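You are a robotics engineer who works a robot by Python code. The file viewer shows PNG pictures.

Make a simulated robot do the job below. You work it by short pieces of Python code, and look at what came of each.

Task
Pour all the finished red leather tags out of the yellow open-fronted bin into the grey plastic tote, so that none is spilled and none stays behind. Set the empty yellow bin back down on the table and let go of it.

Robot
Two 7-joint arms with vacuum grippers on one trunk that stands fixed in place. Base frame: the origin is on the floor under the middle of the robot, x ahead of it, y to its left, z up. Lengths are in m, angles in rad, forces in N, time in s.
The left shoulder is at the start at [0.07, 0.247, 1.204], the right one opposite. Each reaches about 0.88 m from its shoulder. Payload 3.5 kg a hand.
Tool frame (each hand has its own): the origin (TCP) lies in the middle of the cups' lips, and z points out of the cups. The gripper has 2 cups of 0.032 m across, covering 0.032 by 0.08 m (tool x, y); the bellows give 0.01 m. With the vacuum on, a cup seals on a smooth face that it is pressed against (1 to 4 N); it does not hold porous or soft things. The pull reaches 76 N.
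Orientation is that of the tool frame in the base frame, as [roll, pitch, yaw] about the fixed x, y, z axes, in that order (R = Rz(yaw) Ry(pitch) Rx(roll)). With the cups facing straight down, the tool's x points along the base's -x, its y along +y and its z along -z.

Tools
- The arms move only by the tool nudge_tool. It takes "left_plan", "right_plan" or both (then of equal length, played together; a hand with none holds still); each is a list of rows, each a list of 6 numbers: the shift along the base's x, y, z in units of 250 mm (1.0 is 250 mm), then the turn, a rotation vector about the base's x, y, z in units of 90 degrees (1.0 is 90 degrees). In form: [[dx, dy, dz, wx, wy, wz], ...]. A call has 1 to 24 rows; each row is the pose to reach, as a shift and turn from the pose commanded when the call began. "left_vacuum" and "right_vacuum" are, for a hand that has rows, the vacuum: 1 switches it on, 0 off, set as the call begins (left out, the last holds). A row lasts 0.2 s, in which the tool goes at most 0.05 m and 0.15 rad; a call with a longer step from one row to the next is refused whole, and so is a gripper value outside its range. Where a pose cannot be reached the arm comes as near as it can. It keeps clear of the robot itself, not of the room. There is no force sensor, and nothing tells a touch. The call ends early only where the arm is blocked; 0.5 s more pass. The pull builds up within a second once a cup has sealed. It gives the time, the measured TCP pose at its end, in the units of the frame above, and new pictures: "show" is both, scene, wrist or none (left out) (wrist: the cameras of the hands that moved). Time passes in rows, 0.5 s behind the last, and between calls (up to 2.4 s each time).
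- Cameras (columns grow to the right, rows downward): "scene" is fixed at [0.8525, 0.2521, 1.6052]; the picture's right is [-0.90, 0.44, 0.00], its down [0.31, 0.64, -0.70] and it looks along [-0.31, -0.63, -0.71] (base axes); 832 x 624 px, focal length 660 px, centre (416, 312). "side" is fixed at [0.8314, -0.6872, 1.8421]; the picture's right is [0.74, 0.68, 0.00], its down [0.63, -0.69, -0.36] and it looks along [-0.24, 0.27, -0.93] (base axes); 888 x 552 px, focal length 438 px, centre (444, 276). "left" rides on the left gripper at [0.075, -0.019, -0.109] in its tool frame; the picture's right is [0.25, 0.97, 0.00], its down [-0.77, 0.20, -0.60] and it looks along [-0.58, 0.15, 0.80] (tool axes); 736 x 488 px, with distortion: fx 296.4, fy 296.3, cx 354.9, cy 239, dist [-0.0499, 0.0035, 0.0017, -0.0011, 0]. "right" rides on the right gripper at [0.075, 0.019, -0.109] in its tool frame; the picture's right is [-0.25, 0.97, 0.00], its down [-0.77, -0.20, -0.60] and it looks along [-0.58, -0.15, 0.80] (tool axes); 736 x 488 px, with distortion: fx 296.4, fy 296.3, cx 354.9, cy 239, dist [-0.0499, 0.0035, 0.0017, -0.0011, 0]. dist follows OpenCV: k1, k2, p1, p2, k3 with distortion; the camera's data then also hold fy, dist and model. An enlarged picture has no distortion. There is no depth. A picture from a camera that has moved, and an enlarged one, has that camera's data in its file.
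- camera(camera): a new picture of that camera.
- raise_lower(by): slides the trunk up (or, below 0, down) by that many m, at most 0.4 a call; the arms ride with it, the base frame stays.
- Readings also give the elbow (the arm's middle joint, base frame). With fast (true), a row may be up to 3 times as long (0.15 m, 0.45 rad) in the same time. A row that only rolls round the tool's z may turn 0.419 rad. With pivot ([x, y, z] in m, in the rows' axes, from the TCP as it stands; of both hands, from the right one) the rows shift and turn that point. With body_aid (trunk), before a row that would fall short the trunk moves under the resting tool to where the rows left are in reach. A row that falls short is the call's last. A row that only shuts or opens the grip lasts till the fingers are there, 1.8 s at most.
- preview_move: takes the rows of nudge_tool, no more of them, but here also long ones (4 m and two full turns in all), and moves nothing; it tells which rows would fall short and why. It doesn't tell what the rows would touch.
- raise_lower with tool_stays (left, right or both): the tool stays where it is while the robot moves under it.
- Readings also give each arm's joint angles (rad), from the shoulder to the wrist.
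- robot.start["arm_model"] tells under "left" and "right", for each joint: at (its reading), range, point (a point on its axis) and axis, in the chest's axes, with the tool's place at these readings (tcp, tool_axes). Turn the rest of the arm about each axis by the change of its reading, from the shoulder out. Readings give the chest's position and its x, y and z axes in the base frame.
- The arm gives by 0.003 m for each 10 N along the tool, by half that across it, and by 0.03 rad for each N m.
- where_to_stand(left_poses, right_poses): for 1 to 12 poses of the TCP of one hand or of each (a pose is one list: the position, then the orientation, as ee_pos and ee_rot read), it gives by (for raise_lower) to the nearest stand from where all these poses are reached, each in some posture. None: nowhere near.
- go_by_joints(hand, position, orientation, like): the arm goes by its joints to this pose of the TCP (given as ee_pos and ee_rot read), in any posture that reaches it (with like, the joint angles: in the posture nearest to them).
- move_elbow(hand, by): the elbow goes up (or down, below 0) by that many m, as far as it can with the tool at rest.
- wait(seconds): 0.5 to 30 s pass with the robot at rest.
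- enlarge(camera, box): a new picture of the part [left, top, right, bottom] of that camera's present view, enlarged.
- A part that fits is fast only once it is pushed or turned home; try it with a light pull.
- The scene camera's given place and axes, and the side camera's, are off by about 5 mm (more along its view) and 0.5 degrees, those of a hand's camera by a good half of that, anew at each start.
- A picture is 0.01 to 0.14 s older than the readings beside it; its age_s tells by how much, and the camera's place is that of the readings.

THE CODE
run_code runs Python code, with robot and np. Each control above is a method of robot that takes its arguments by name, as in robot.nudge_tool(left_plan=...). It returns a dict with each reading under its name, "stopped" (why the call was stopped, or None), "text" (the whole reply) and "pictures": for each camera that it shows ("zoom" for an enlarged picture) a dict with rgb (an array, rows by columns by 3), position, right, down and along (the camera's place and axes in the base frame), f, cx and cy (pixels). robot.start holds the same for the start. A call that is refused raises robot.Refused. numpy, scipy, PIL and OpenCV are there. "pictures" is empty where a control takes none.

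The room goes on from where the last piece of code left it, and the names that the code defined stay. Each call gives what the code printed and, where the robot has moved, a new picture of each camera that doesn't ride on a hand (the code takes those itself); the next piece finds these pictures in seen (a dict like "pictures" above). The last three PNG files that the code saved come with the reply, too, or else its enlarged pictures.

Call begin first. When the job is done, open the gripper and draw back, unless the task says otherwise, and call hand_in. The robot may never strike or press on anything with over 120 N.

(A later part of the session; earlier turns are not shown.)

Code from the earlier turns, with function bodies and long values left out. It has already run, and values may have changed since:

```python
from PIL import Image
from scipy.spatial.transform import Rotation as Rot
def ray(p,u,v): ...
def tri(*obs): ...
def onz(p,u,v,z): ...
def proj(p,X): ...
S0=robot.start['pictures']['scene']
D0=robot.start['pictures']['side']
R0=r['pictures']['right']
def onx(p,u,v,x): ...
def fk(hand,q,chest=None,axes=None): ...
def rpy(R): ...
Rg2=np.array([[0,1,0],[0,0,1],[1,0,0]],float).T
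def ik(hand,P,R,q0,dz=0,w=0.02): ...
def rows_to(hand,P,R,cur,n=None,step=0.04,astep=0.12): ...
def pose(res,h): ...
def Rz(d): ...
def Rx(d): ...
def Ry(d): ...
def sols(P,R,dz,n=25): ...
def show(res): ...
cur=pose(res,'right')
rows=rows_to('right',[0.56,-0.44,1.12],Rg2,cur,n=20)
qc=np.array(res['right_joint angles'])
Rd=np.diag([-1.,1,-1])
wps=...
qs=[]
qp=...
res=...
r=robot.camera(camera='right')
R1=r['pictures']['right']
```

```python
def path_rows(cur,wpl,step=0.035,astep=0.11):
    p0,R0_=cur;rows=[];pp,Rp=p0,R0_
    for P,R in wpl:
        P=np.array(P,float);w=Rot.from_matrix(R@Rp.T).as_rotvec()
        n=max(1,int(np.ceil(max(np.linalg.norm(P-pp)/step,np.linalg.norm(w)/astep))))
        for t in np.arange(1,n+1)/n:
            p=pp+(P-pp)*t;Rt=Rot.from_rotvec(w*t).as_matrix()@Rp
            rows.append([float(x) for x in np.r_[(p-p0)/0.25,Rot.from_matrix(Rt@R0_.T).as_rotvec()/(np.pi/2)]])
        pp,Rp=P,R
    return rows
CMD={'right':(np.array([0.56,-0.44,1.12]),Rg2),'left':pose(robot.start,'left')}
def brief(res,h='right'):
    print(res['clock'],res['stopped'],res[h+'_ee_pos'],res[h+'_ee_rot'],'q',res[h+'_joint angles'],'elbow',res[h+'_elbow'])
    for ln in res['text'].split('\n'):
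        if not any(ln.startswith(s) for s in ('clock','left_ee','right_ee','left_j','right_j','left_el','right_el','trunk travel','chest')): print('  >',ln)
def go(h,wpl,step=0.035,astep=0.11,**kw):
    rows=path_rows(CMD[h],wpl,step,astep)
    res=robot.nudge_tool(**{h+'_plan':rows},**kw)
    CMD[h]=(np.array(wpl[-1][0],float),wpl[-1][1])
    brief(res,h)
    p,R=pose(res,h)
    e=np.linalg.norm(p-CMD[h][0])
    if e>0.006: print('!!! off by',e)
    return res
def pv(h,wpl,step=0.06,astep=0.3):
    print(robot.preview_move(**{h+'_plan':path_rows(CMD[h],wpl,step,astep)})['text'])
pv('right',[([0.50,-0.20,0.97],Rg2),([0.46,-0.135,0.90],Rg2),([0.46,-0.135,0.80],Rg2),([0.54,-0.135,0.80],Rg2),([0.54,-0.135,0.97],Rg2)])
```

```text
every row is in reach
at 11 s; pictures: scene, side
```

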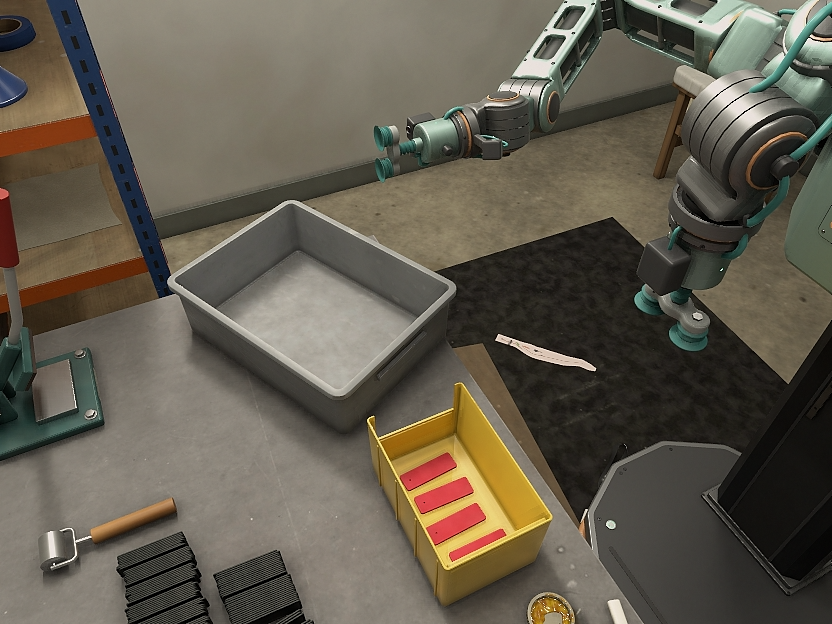

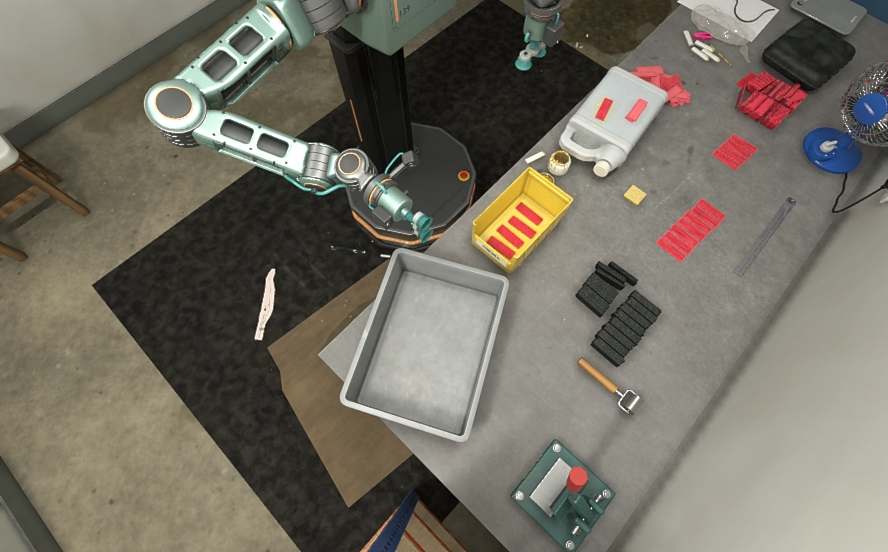

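```python
res=go('right',[([0.50,-0.20,0.97],Rg2),([0.47,-0.135,0.92],Rg2)])
R2=robot.camera(camera='right')['pictures']['right'];Image.fromarray(R2['rgb']).save('r2.png')
res=go('right',[([0.45,-0.135,0.83],Rg2)])
R3=robot.camera(camera='right')['pictures']['right'];Image.fromarray(R3['rgb']).save('r3.png')
```

```text
14.8 None [0.4686, -0.1376, 0.9206] [1.574, 0.003, 1.571] q [0.122, 0.492, 1.948, 2.154, -1.257, 0.33, -1.623] elbow [0.1195, -0.3907, 0.88]
  > right joints allow a turn about the tool's z of: [4.712, -1.222]
16.0 None [0.4518, -0.1339, 0.8284] [1.571, 0.005, 1.571] q [0.009, 0.45, 1.972, 1.881, -1.183, 0.131, -1.4] elbow [0.0849, -0.3764, 0.8708]
  > right joints allow a turn about the tool's z of: [4.538, -1.571]
at 16 s; pictures: scene, side, r2.png, r3.png
```

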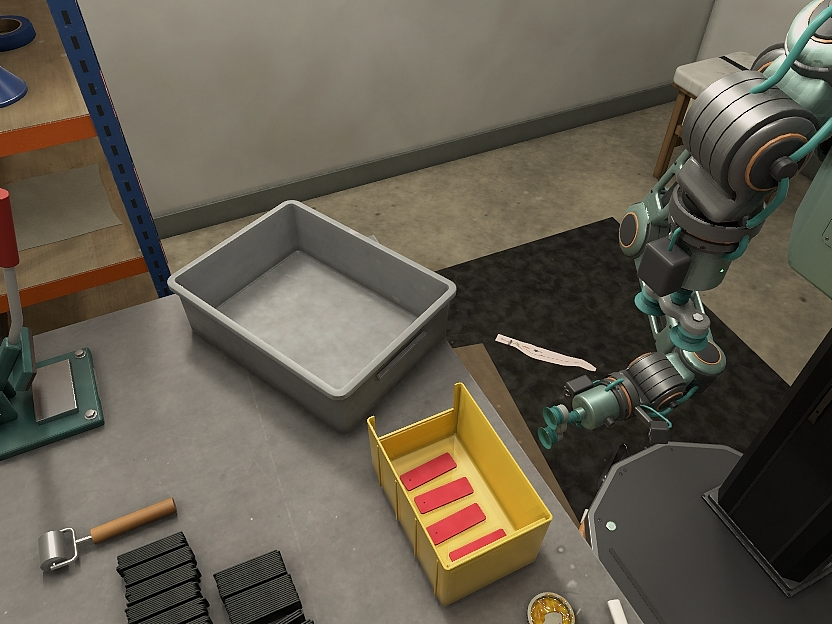

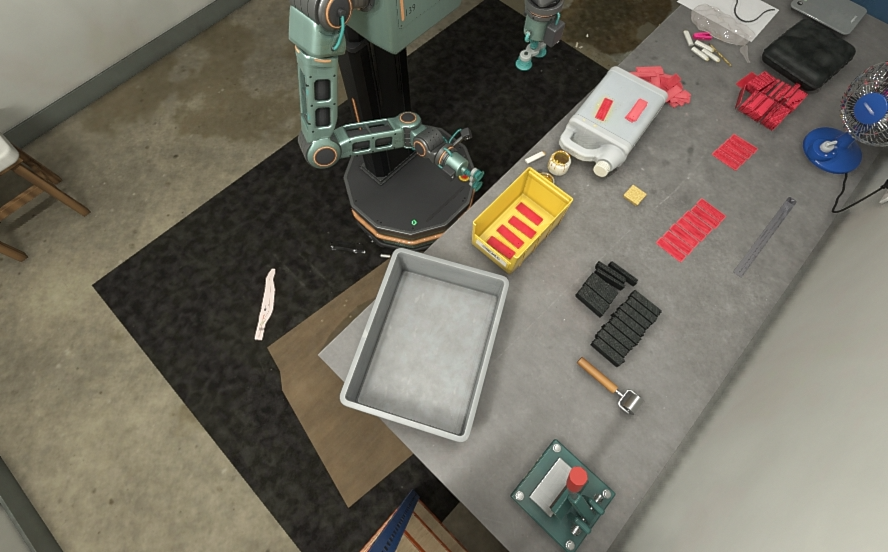

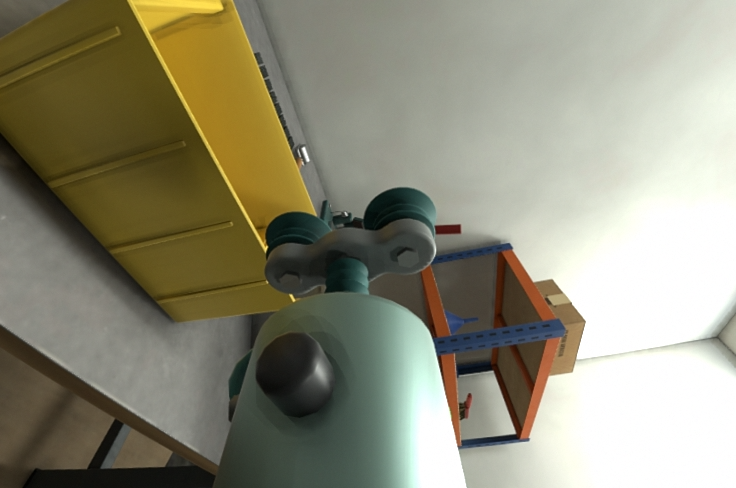

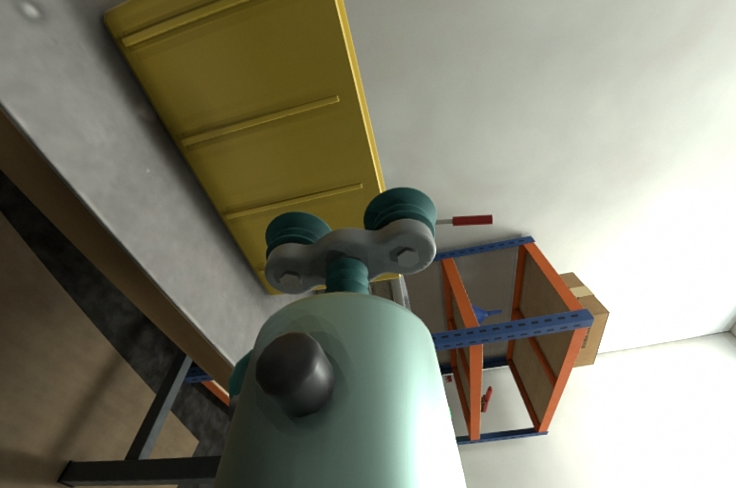

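```python
def crop(p,box,s,name):
    im=Image.fromarray(p['rgb']).crop(box);im=im.resize((im.width*s,im.height*s),Image.BICUBIC);im.save(name)
crop(R2,(0,0,320,330),3,'c2.png');crop(R3,(90,0,410,330),3,'c3.png')
for n,u,v in [('rib2 top',(185,145),(338,100)),('rib2 bot',(49,185),(183,143)),('rib3 top',(232,224),(362,187)),('rib3 bot',(110,251),(226,217)),('front bot',(177,321),(270,294))]:
    print(n,tri((R2,*u),(R3,*v)))
print(R2['position'],R3['position'])
```

```text
rib2 top (array([ 0.5295, -0.0947,  0.8276]), [0.0, 0.0])
rib2 bot (array([ 0.5275, -0.0929,  0.7247]), [0.0004, 0.0004])
rib3 top (array([ 0.5288, -0.1529,  0.8279]), [0.0004, 0.0004])
rib3 bot (array([ 0.529 , -0.1516,  0.723 ]), [0.0005, 0.0005])
front bot (array([ 0.5347, -0.2437,  0.7163]), [0.0001, 0.0001])
[ 0.3603 -0.0631  0.9396] [ 0.3425 -0.0601  0.8472]
at 16 s; pictures: c2.png, c3.png
```

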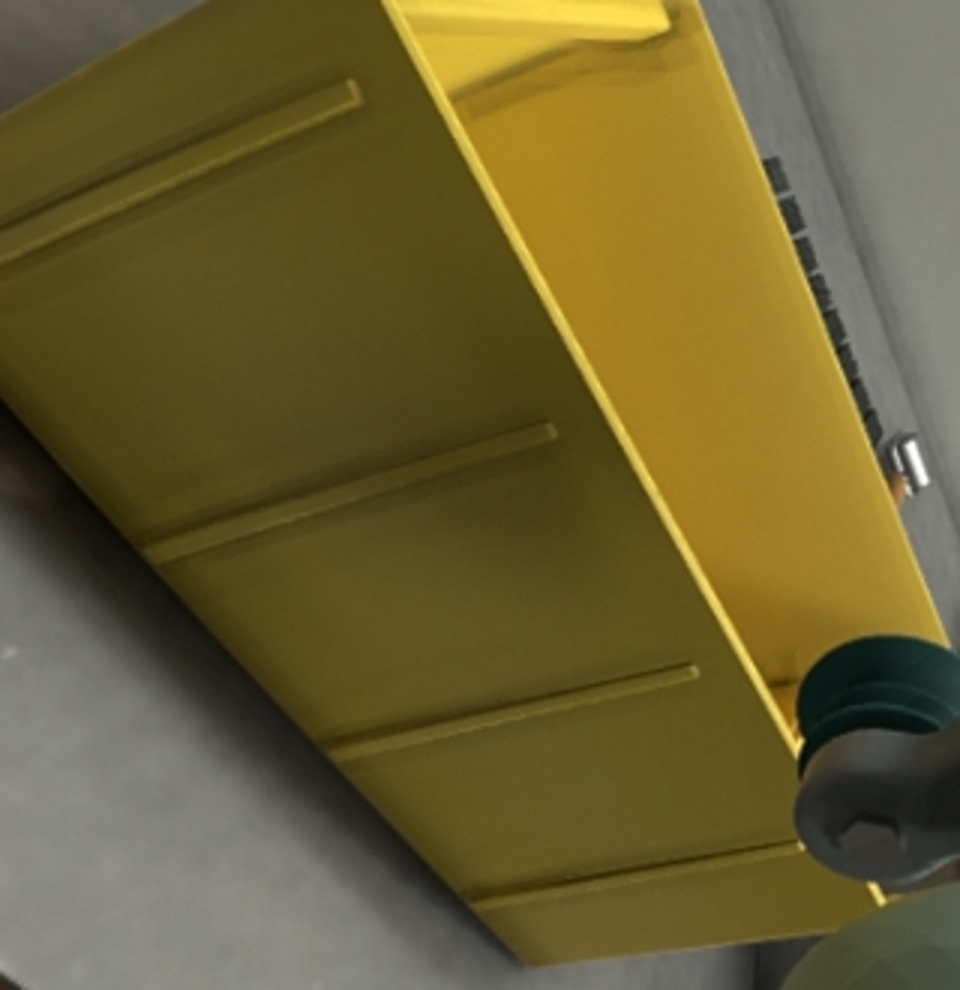

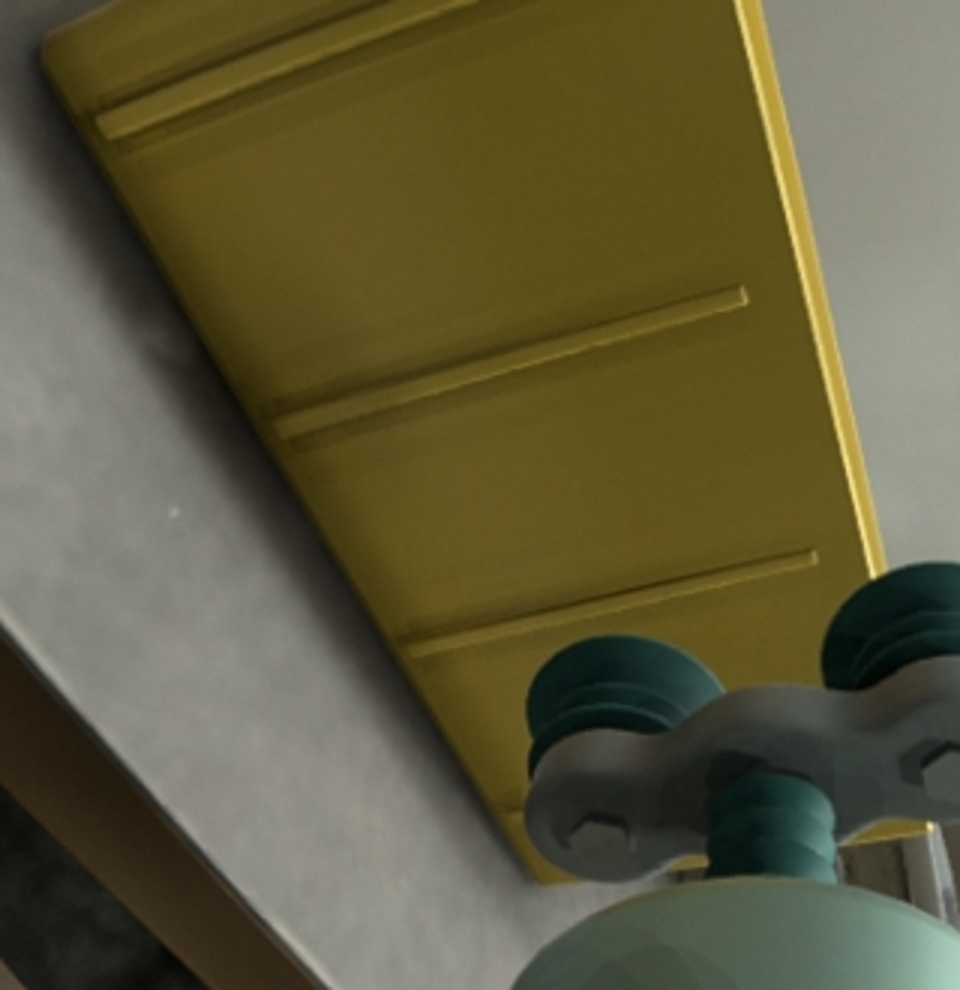

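```python
res=go('right',[([0.47,-0.1235,0.788],Rg2),([0.517,-0.1235,0.788],Rg2)],step=0.015)
R4=robot.camera(camera='right')['pictures']['right'];Image.fromarray(R4['rgb']).save('r4.png')
A1=robot.enlarge(camera='left',box=[140,40,380,220])['pictures']['zoom'];Image.fromarray(A1['rgb']).save('a.png')
Z3=robot.enlarge(camera='scene',box=[340,360,600,620])['pictures']['zoom'];Image.fromarray(Z3['rgb']).save('z.png')
print(proj(R4,[[0.5295,-0.0947,0.8276],[0.5275,-0.0929,0.7247],[0.5288,-0.1529,0.8279],[0.529,-0.1516,0.723]]))
```

```text
18.9 None [0.518, -0.1235, 0.789] [1.573, 0.003, 1.573] q [0.126, 0.351, 2.019, 1.583, -1.079, 0.127, -1.22] elbow [0.1251, -0.3433, 0.865]
  > right joints allow a turn about the tool's z of: [4.538, -1.92]
[[435.6345 134.5959]
 [206.9514 189.1065]
 [446.8574 244.0953]
 [260.0249 277.6844]]
at 19 s; pictures: scene, side, r4.png, a.png, z.png
```

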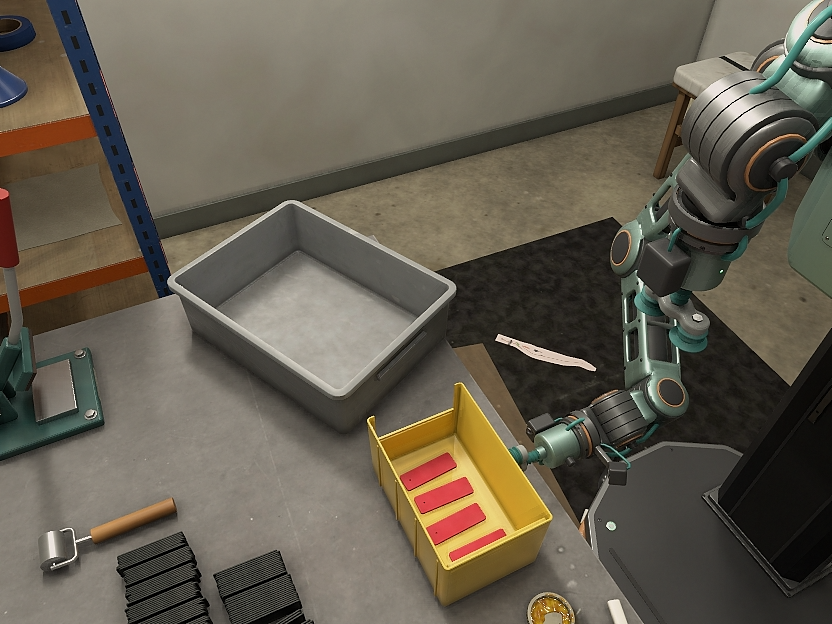

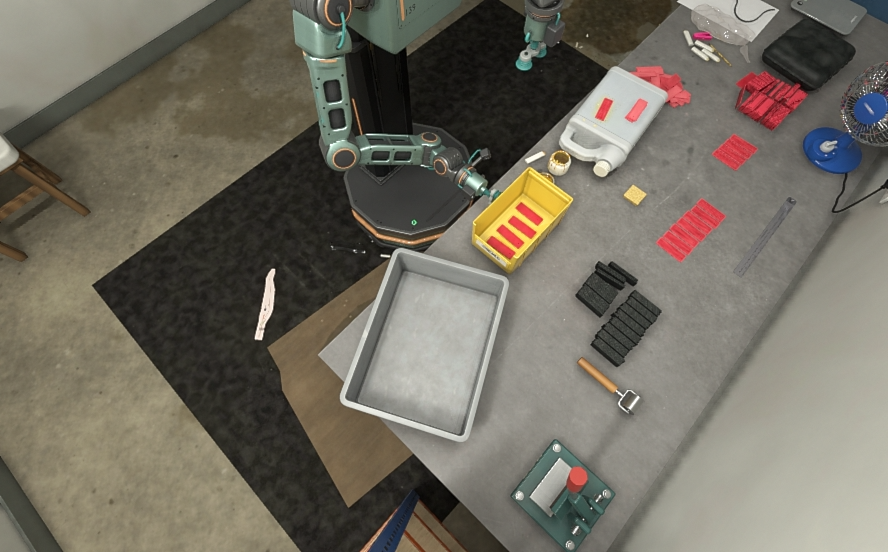

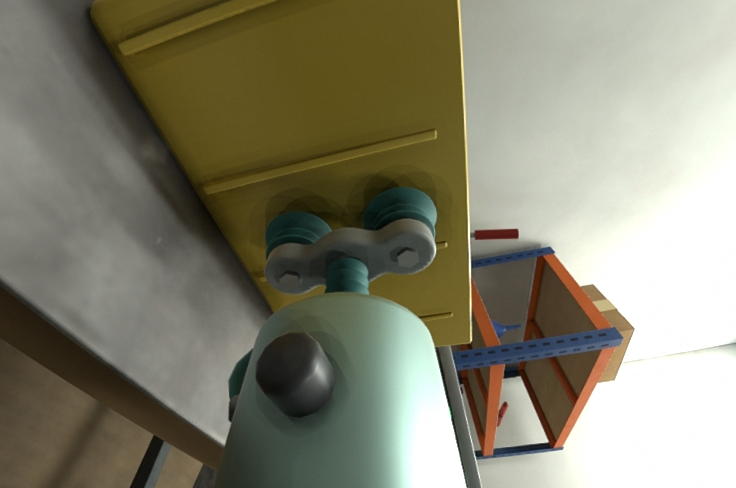

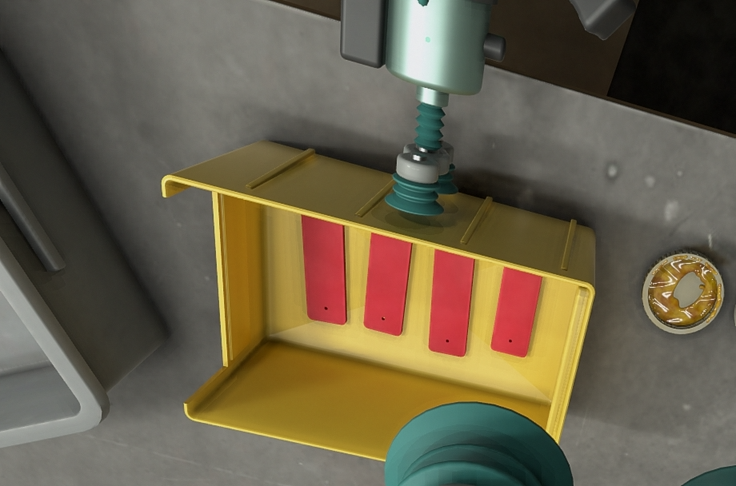

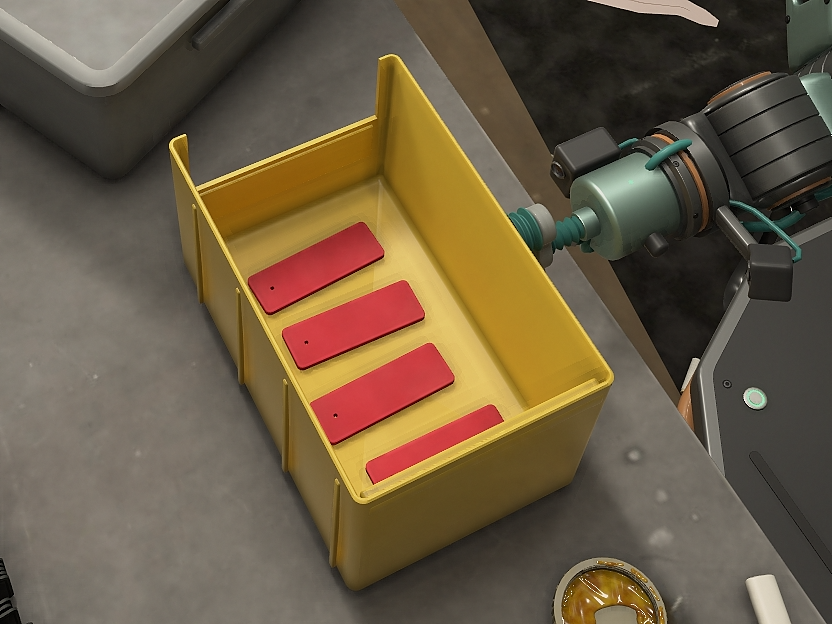

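```python
res=go('right',[([0.537,-0.1235,0.787],Rg2)],step=0.003,right_vacuum=1)
res=robot.wait(seconds=1.0);show(res)
R5=robot.camera(camera='right')['pictures']['right'];Image.fromarray(R5['rgb']).save('r4.png')
A2=robot.enlarge(camera='left',box=[140,40,380,220])['pictures']['zoom'];Image.fromarray(A2['rgb']).save('a.png')
Z4=robot.enlarge(camera='scene',box=[340,360,600,620])['pictures']['zoom'];Image.fromarray(Z4['rgb']).save('z.png')
```

```text
20.7 None [0.5364, -0.1237, 0.788] [1.571, 0.003, 1.57] q [0.176, 0.314, 2.028, 1.508, -1.049, 0.143, -1.196] elbow [0.1457, -0.3321, 0.8654]
  > right joints allow a turn about the tool's z of: [4.363, -1.92]
clock: 21.7
left_ee_pos: [0.4566, -0.0159, 1.1623]
left_ee_rot: [-3.14, 0.002, -3.141]
left_joint angles: [2.529, -0.044, 0.949, 1.686, 0.771, -0.885, 0.218]
left_elbow: [0.2885, 0.2052, 1.4869]
right_ee_pos: [0.5361, -0.1248, 0.7875]
right_ee_rot: [1.571, 0.003, 1.572]
right_joint angles: [0.176, 0.314, 2.026, 1.508, -1.047, 0.143, -1.196]
right_elbow: [0.1422, -0.3281, 0.8657]
trunk travel left (down, up): [-0.701, 0.139]
chest position: [-0.0092, -0.0006, 1.209]
chest axes: [[1.0, 0.0, 0.0072], [0.0, 1.0, -0.0003], [-0.0072, 0.0003, 1.0]]
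at 22 s; pictures: scene, side, r4.png, a.png, z.png
```

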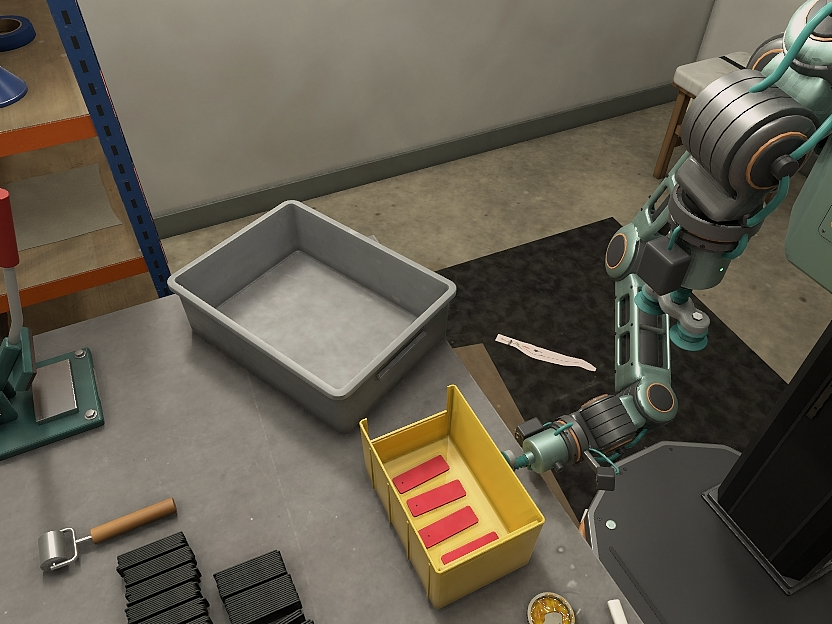

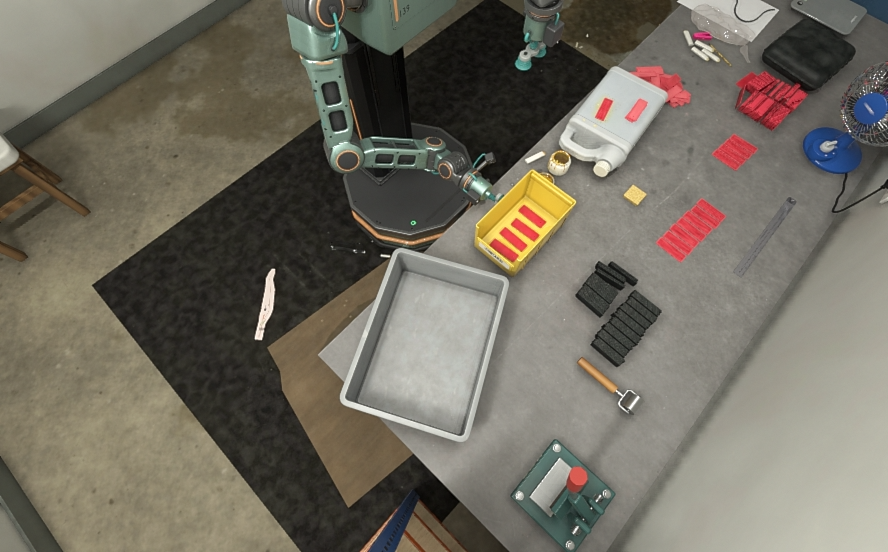

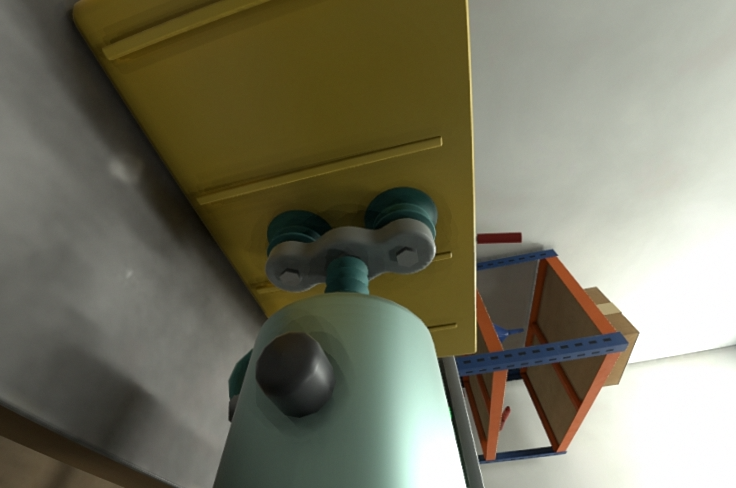

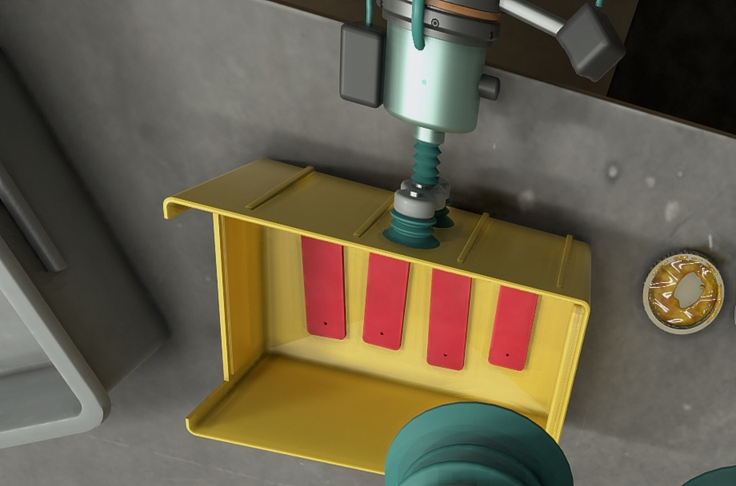

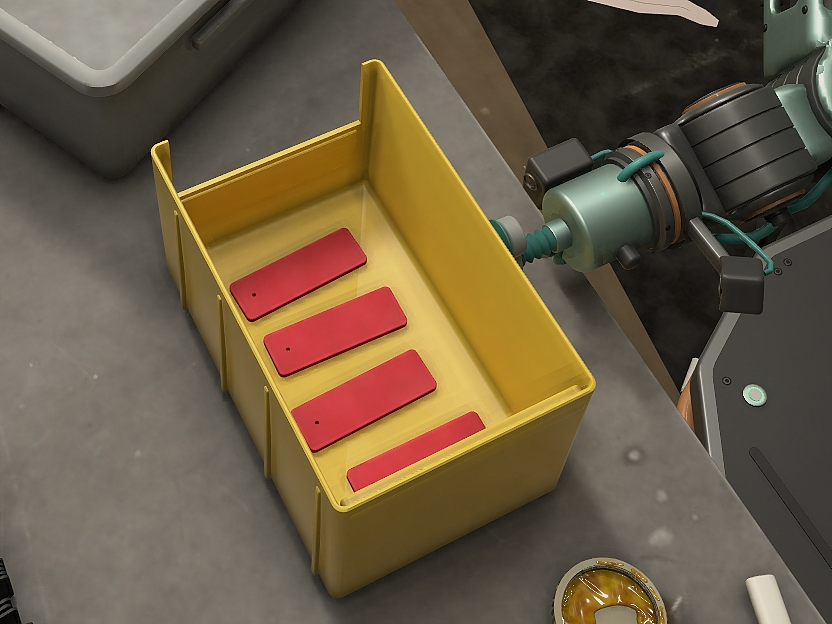

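```python
res=go('right',[([0.526,-0.1235,0.787],Rg2)],step=0.003)
R6=robot.camera(camera='right')['pictures']['right'];Image.fromarray(R6['rgb']).save('r4.png')
A3=robot.enlarge(camera='left',box=[140,40,380,220])['pictures']['zoom'];Image.fromarray(A3['rgb']).save('a.png')
Z5=robot.enlarge(camera='scene',box=[340,360,600,620])['pictures']['zoom'];Image.fromarray(Z5['rgb']).save('z.png')
```

```text
23.4 None [0.5257, -0.124, 0.7871] [1.571, 0.003, 1.57] q [0.161, 0.323, 2.016, 1.531, -1.066, 0.14, -1.21] elbow [0.1366, -0.3314, 0.8642]
  > right joints allow a turn about the tool's z of: [4.363, -1.92]
at 23 s; pictures: scene, side, r4.png, a.png, z.png
```

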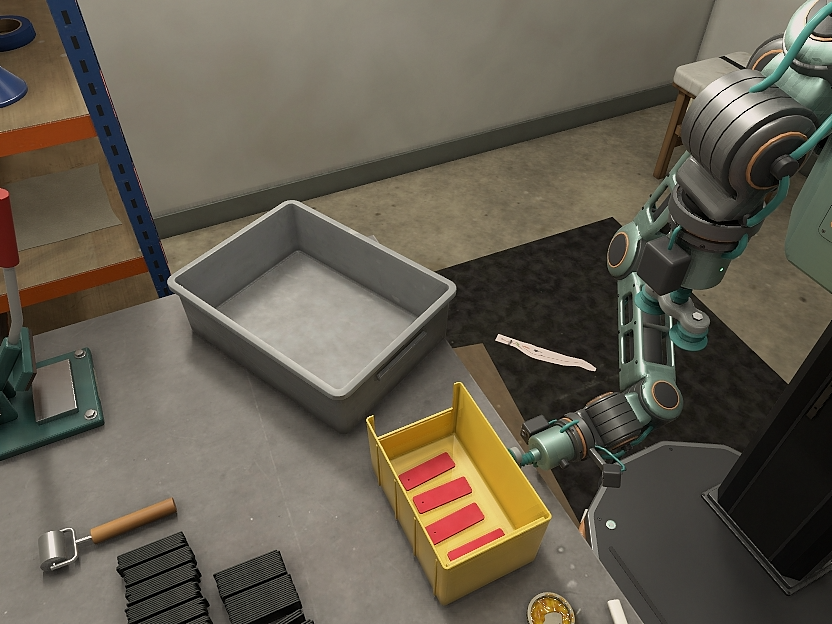

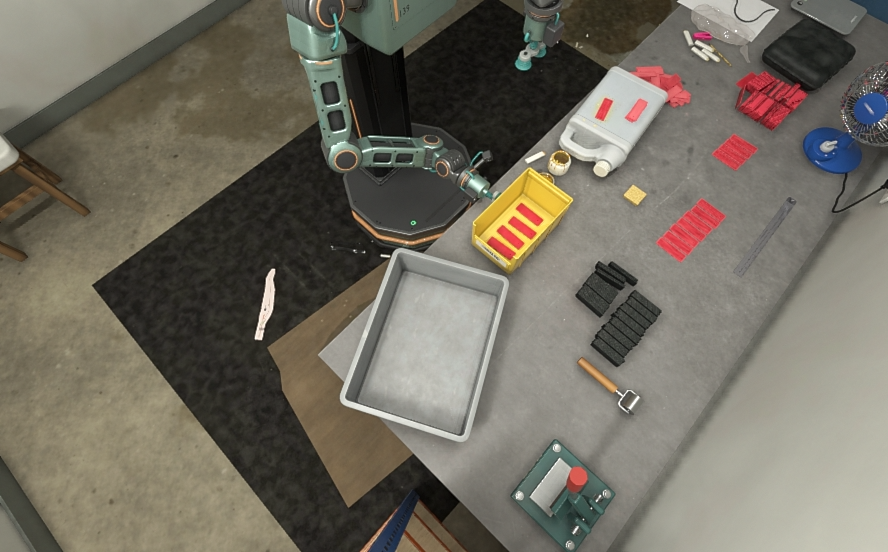

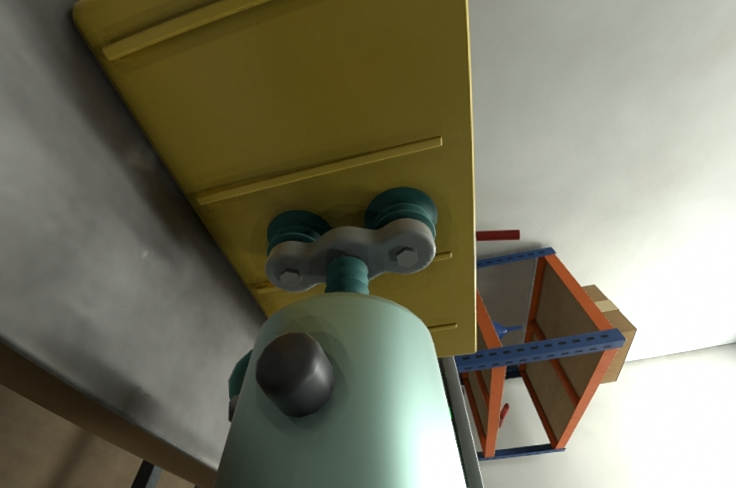

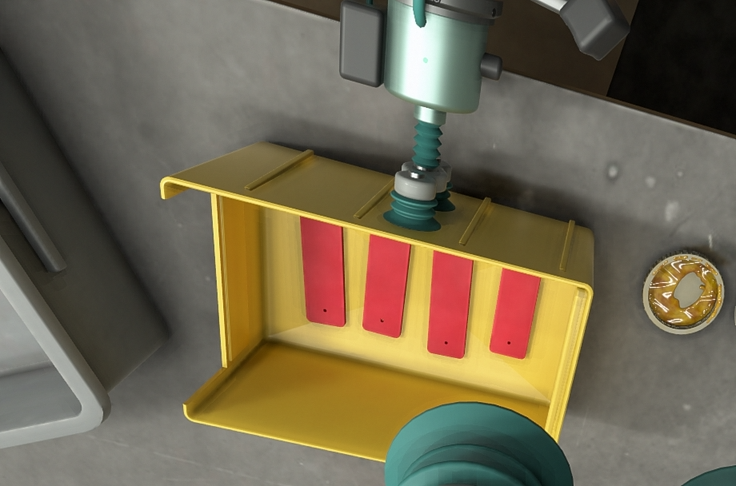

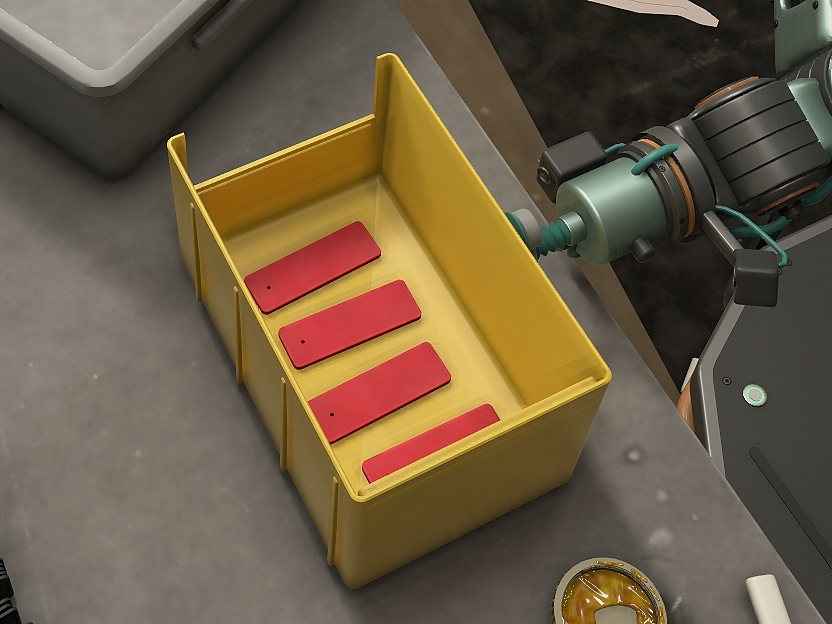

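```python
def snap(zbox=None,lbox=None,sbox=None):
    out={}
    p=robot.camera(camera='right')['pictures']['right'];Image.fromarray(p['rgb']).save('r4.png');out['r']=p
    if lbox: p=robot.enlarge(camera='left',box=lbox)['pictures']['zoom'];Image.fromarray(p['rgb']).save('a.png');out['l']=p
    if zbox: p=robot.enlarge(camera='scene',box=zbox)['pictures']['zoom'];Image.fromarray(p['rgb']).save('z.png');out['z']=p
    if sbox: p=robot.enlarge(camera='side',box=sbox)['pictures']['zoom'];Image.fromarray(p['rgb']).save('s.png');out['s']=p
    return out
res=go('right',[([0.526,-0.1235,0.812],Rg2)],step=0.005)
robot.wait(seconds=1.0)
o1=snap(zbox=[340,360,600,620],lbox=[140,40,380,220])
```

```text
25.1 None [0.5248, -0.1235, 0.8114] [1.567, 0.0, 1.574] q [0.157, 0.342, 2.028, 1.628, -1.066, 0.178, -1.276] elbow [0.1387, -0.3418, 0.8628]
  > right joints allow a turn about the tool's z of: [4.538, -1.745]
at 26 s; pictures: scene, side, r4.png, a.png, z.png
```

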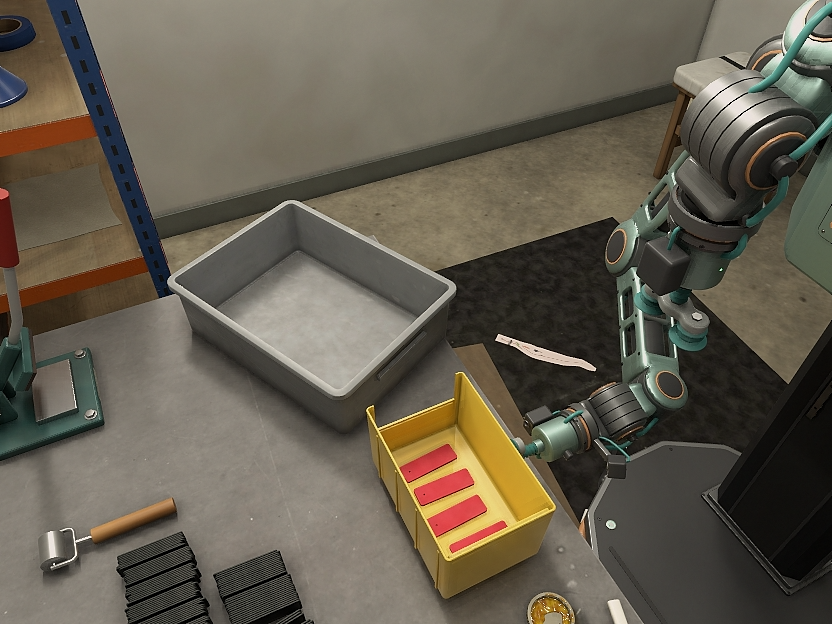

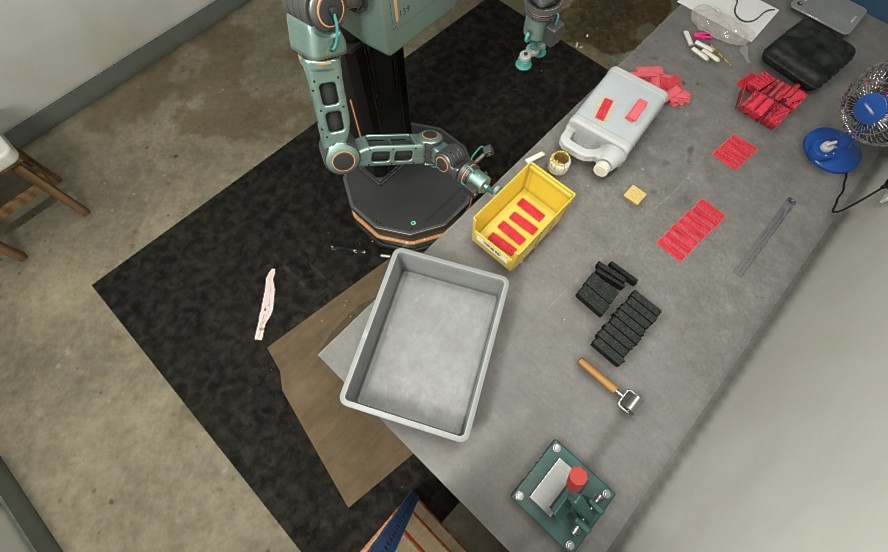

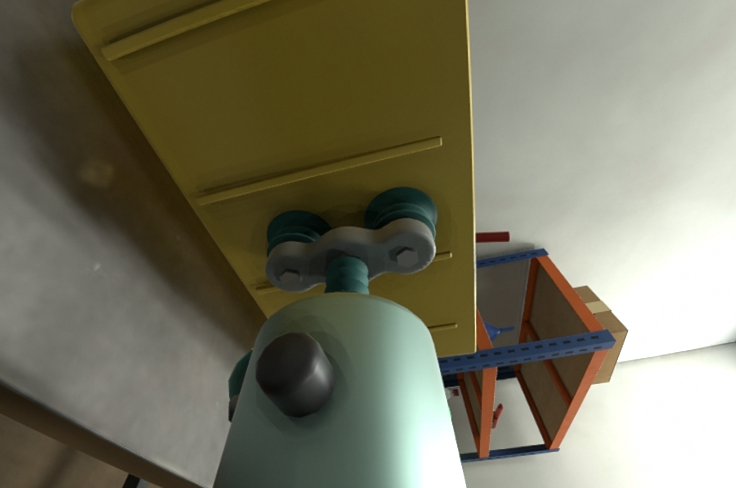

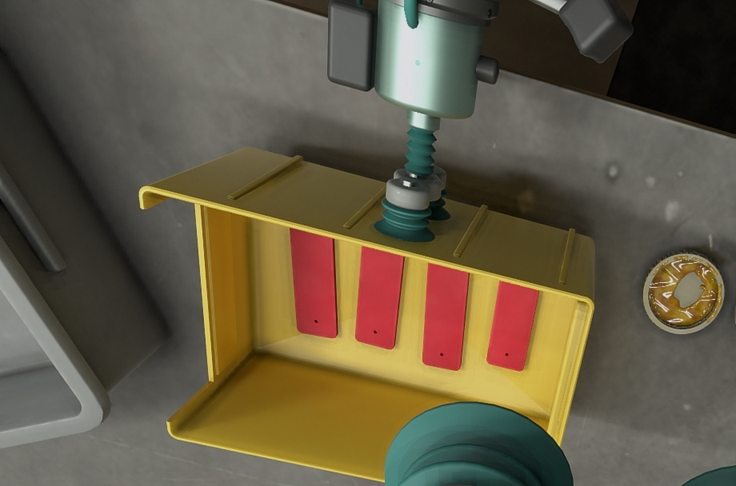

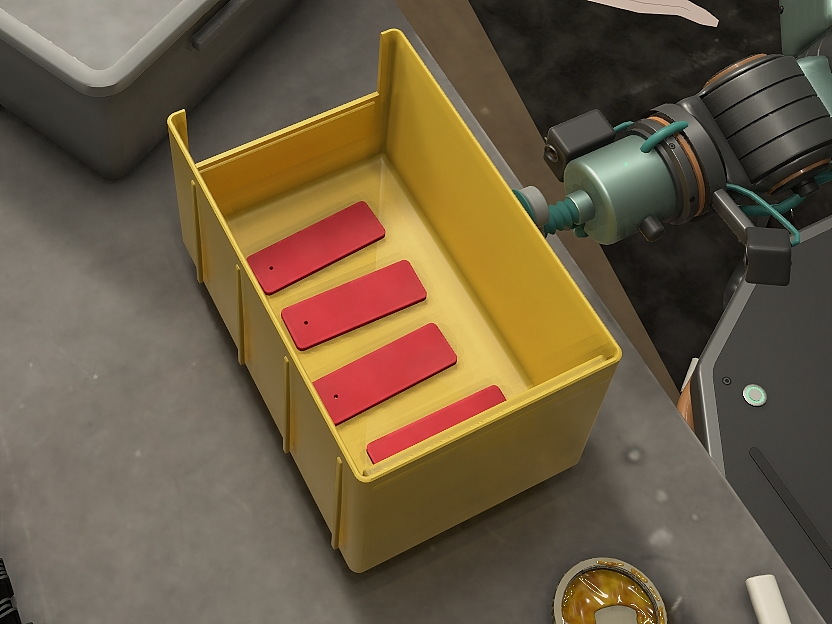

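```python
c=[tri((S0,457,288),(D0,397,249),(R0,381,87)),tri((S0,340,398),(D0,510,279),(R0,478,217)),tri((S0,167,283),(D0,467,442),(R1,236,253)),tri((S0,291,199),(D0,339,402),(R0,224,230),(R1,221,441))]
for x in c: print(x)
TC=np.mean([x[0] for x in c],0);print('centre',TC)
res=go('right',[([0.526,-0.1235,0.90],Rg2),([0.54,-0.135,0.975],Rg2)],step=0.015)
YAW=20
PP=np.array([TC[0],TC[1],0.975])-0.078*Rz(YAW)[:,0]
print(PP)
RP=Rz(YAW)@Rg2
pv('right',[([0.57,-0.35,0.975],Rz(8)@Rg2),(PP,RP),(PP,Rz(YAW)@Rx(80)@Rg2),(PP-[0,0,0.02],Rz(YAW)@Rx(165)@Rg2)])
```

```text
(array([ 0.437 , -0.4344,  0.8541]), [0.0027, 0.0035, 0.0039])
(array([ 0.694 , -0.307 ,  0.8511]), [0.0049, 0.0044, 0.0054])
(array([ 0.8647, -0.6502,  0.8508]), [0.0106, 0.0022, 0.0095])
(array([ 0.6031, -0.7775,  0.8495]), [0.0167, 0.0009, 0.0065, 0.01])
centre [ 0.6497 -0.5423  0.8514]
28.9 None [0.5416, -0.135, 0.9743] [1.567, 0.0, 1.572] q [0.265, 0.387, 2.115, 2.089, -1.105, 0.529, -1.646] elbow [0.1781, -0.357, 0.8792]
  > right joints allow a turn about the tool's z of: [4.712, -1.396]
[ 0.5764 -0.569   0.975 ]
every row is in reach
at 29 s; pictures: scene, side
```

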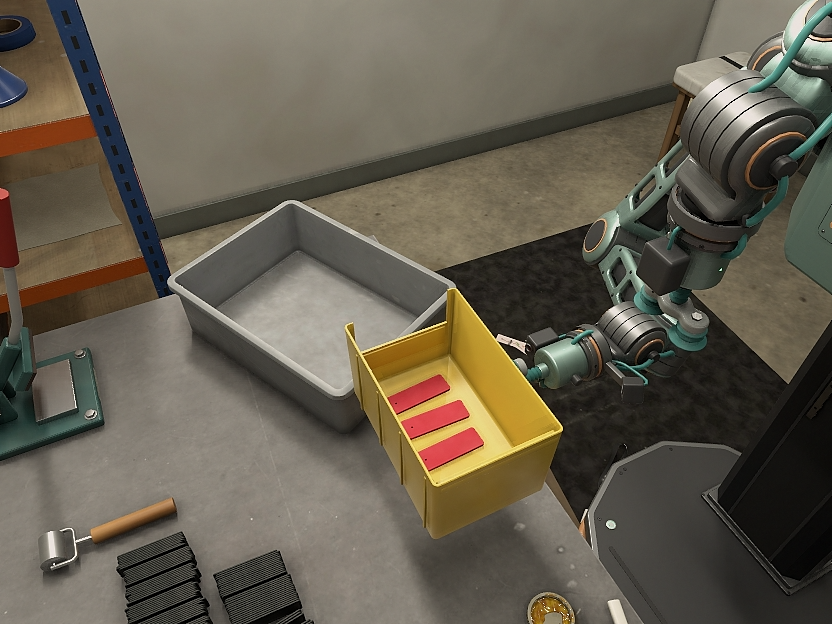

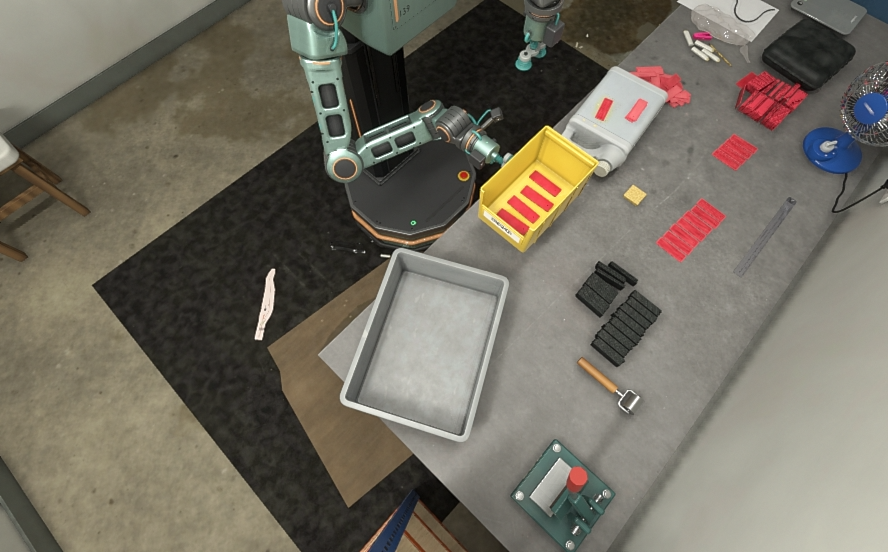

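```python
YAW=24
PP=np.array([TC[0],TC[1],0.98])-0.078*Rz(YAW)[:,0]
RP=Rz(YAW)@Rg2
res=go('right',[([0.565,-0.35,0.98],Rz(10)@Rg2),(PP,RP)],step=0.022)
o2=snap(zbox=[150,140,490,440],sbox=[300,220,560,460])
pv('right',[(PP,Rz(YAW)@Rx(80)@Rg2),(PP-[0,0,0.02],Rz(YAW)@Rx(165)@Rg2)])
```

```text
34.4 None [0.5781, -0.5728, 0.9798] [1.569, 0.0, 1.983] q [0.476, 1.361, 2.065, 1.316, -0.585, -0.525, -0.049] elbow [0.1301, -0.5917, 1.1241]
  > right joints allow a turn about the tool's z of: [3.142, -2.967]
every row is in reach
at 34 s; pictures: scene, side, r4.png, z.png, s.png
```

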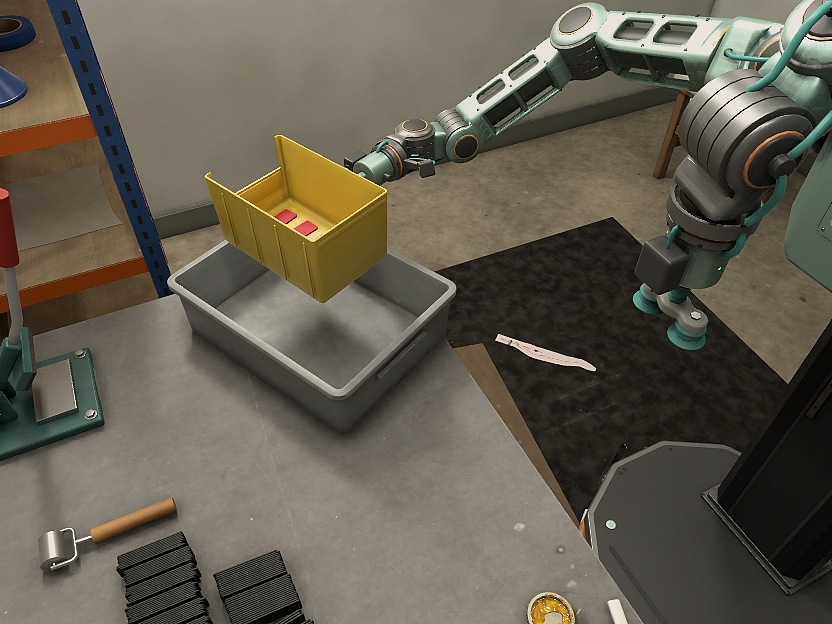

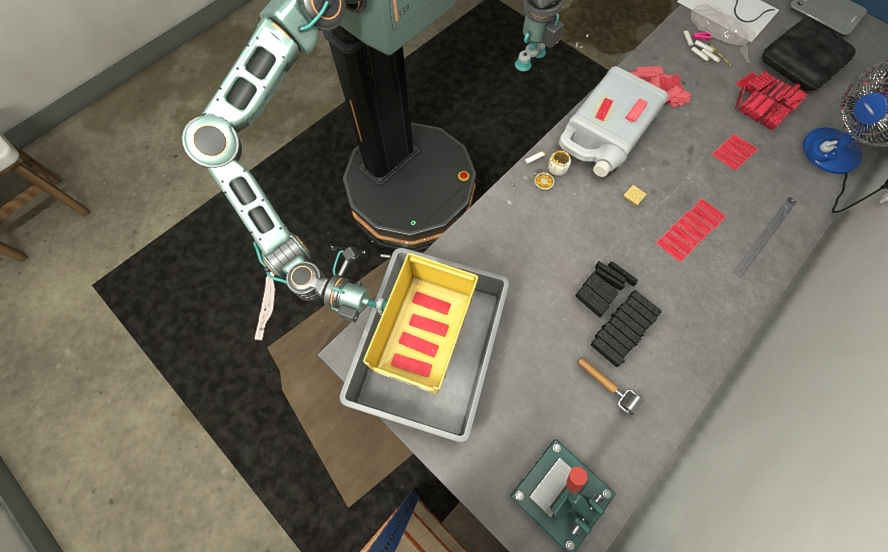

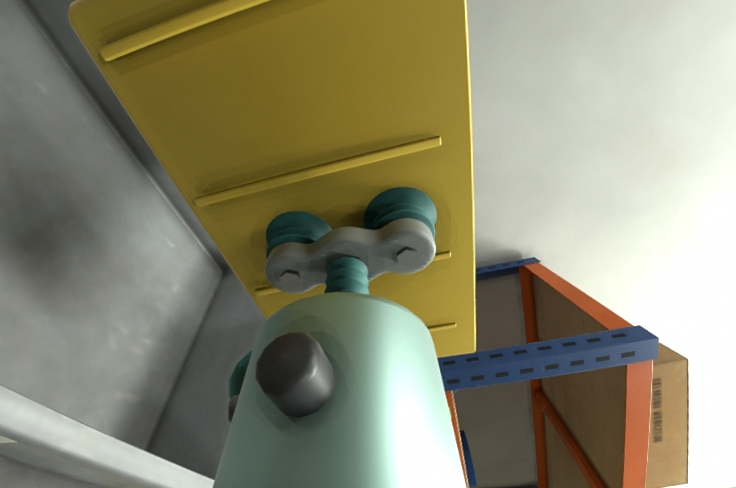

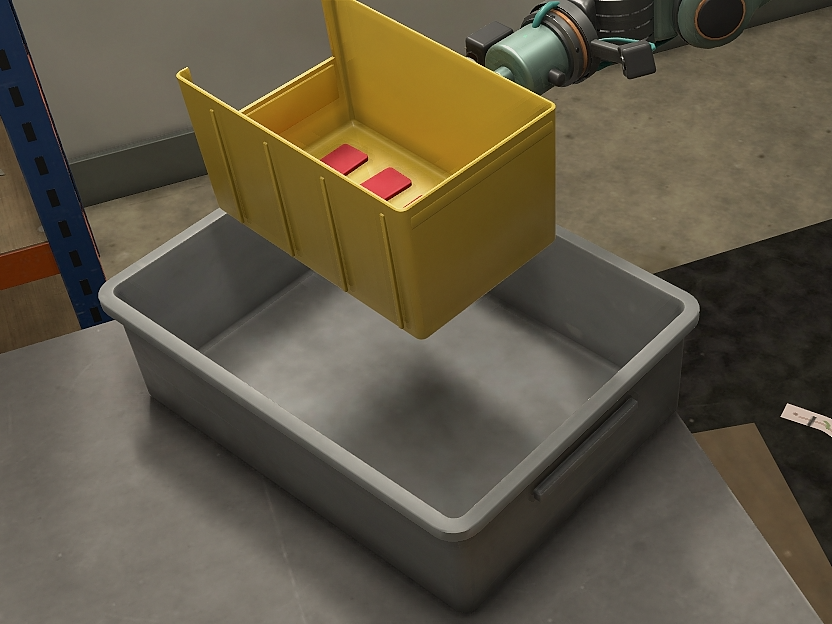

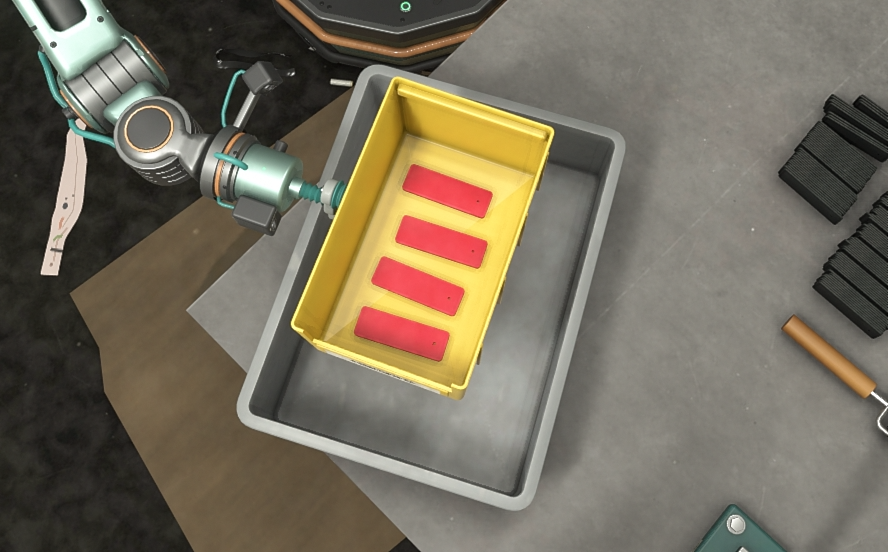

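```python
cs=[tri((o2['z'],*u),(o2['s'],*v))[0] for u,v in [((555,107),(394,78)),((403,210),(553,128)),((178,73),(465,390))]]
print(np.array(cs),'bin centre',(cs[0]+cs[2])/2)
ct=[tri((o2['z'],*u),(o2['s'],*v))[0] for u,v in [((698,308),(364,67)),((456,536),(623,135)),((99,292),(526,508))]]
print(np.array(ct),'tote centre',(ct[0]+ct[2])/2)
def tilt(a): return Rz(YAW)@Rx(a)@Rg2
if np.linalg.norm(((cs[0]+cs[2])/2-(ct[0]+ct[2])/2)[:2])<0.025:
    res=go('right',[(PP-[0,0,0.02],tilt(70))],astep=0.06)
    o3=snap(zbox=[150,140,490,440],sbox=[300,220,560,460])
```

```text
[[ 0.542  -0.4758  1.0541]
 [ 0.673  -0.4182  1.0525]
 [ 0.7649 -0.626   1.0578]] bin centre [ 0.6535 -0.5509  1.0559]
[[ 0.4395 -0.4359  0.8568]
 [ 0.6951 -0.3084  0.8575]
 [ 0.8624 -0.6503  0.8684]] tote centre [ 0.651  -0.5431  0.8626]
39.0 None [0.5789, -0.5744, 0.9597] [1.579, -1.22, 1.983] q [0.431, 1.319, 2.112, 1.265, -0.574, -0.567, 1.154] elbow [0.1321, -0.5856, 1.1063]
  > right joints allow a turn about the tool's z of: [1.92, -4.363]
at 39 s; pictures: scene, side, r4.png, z.png, s.png
```

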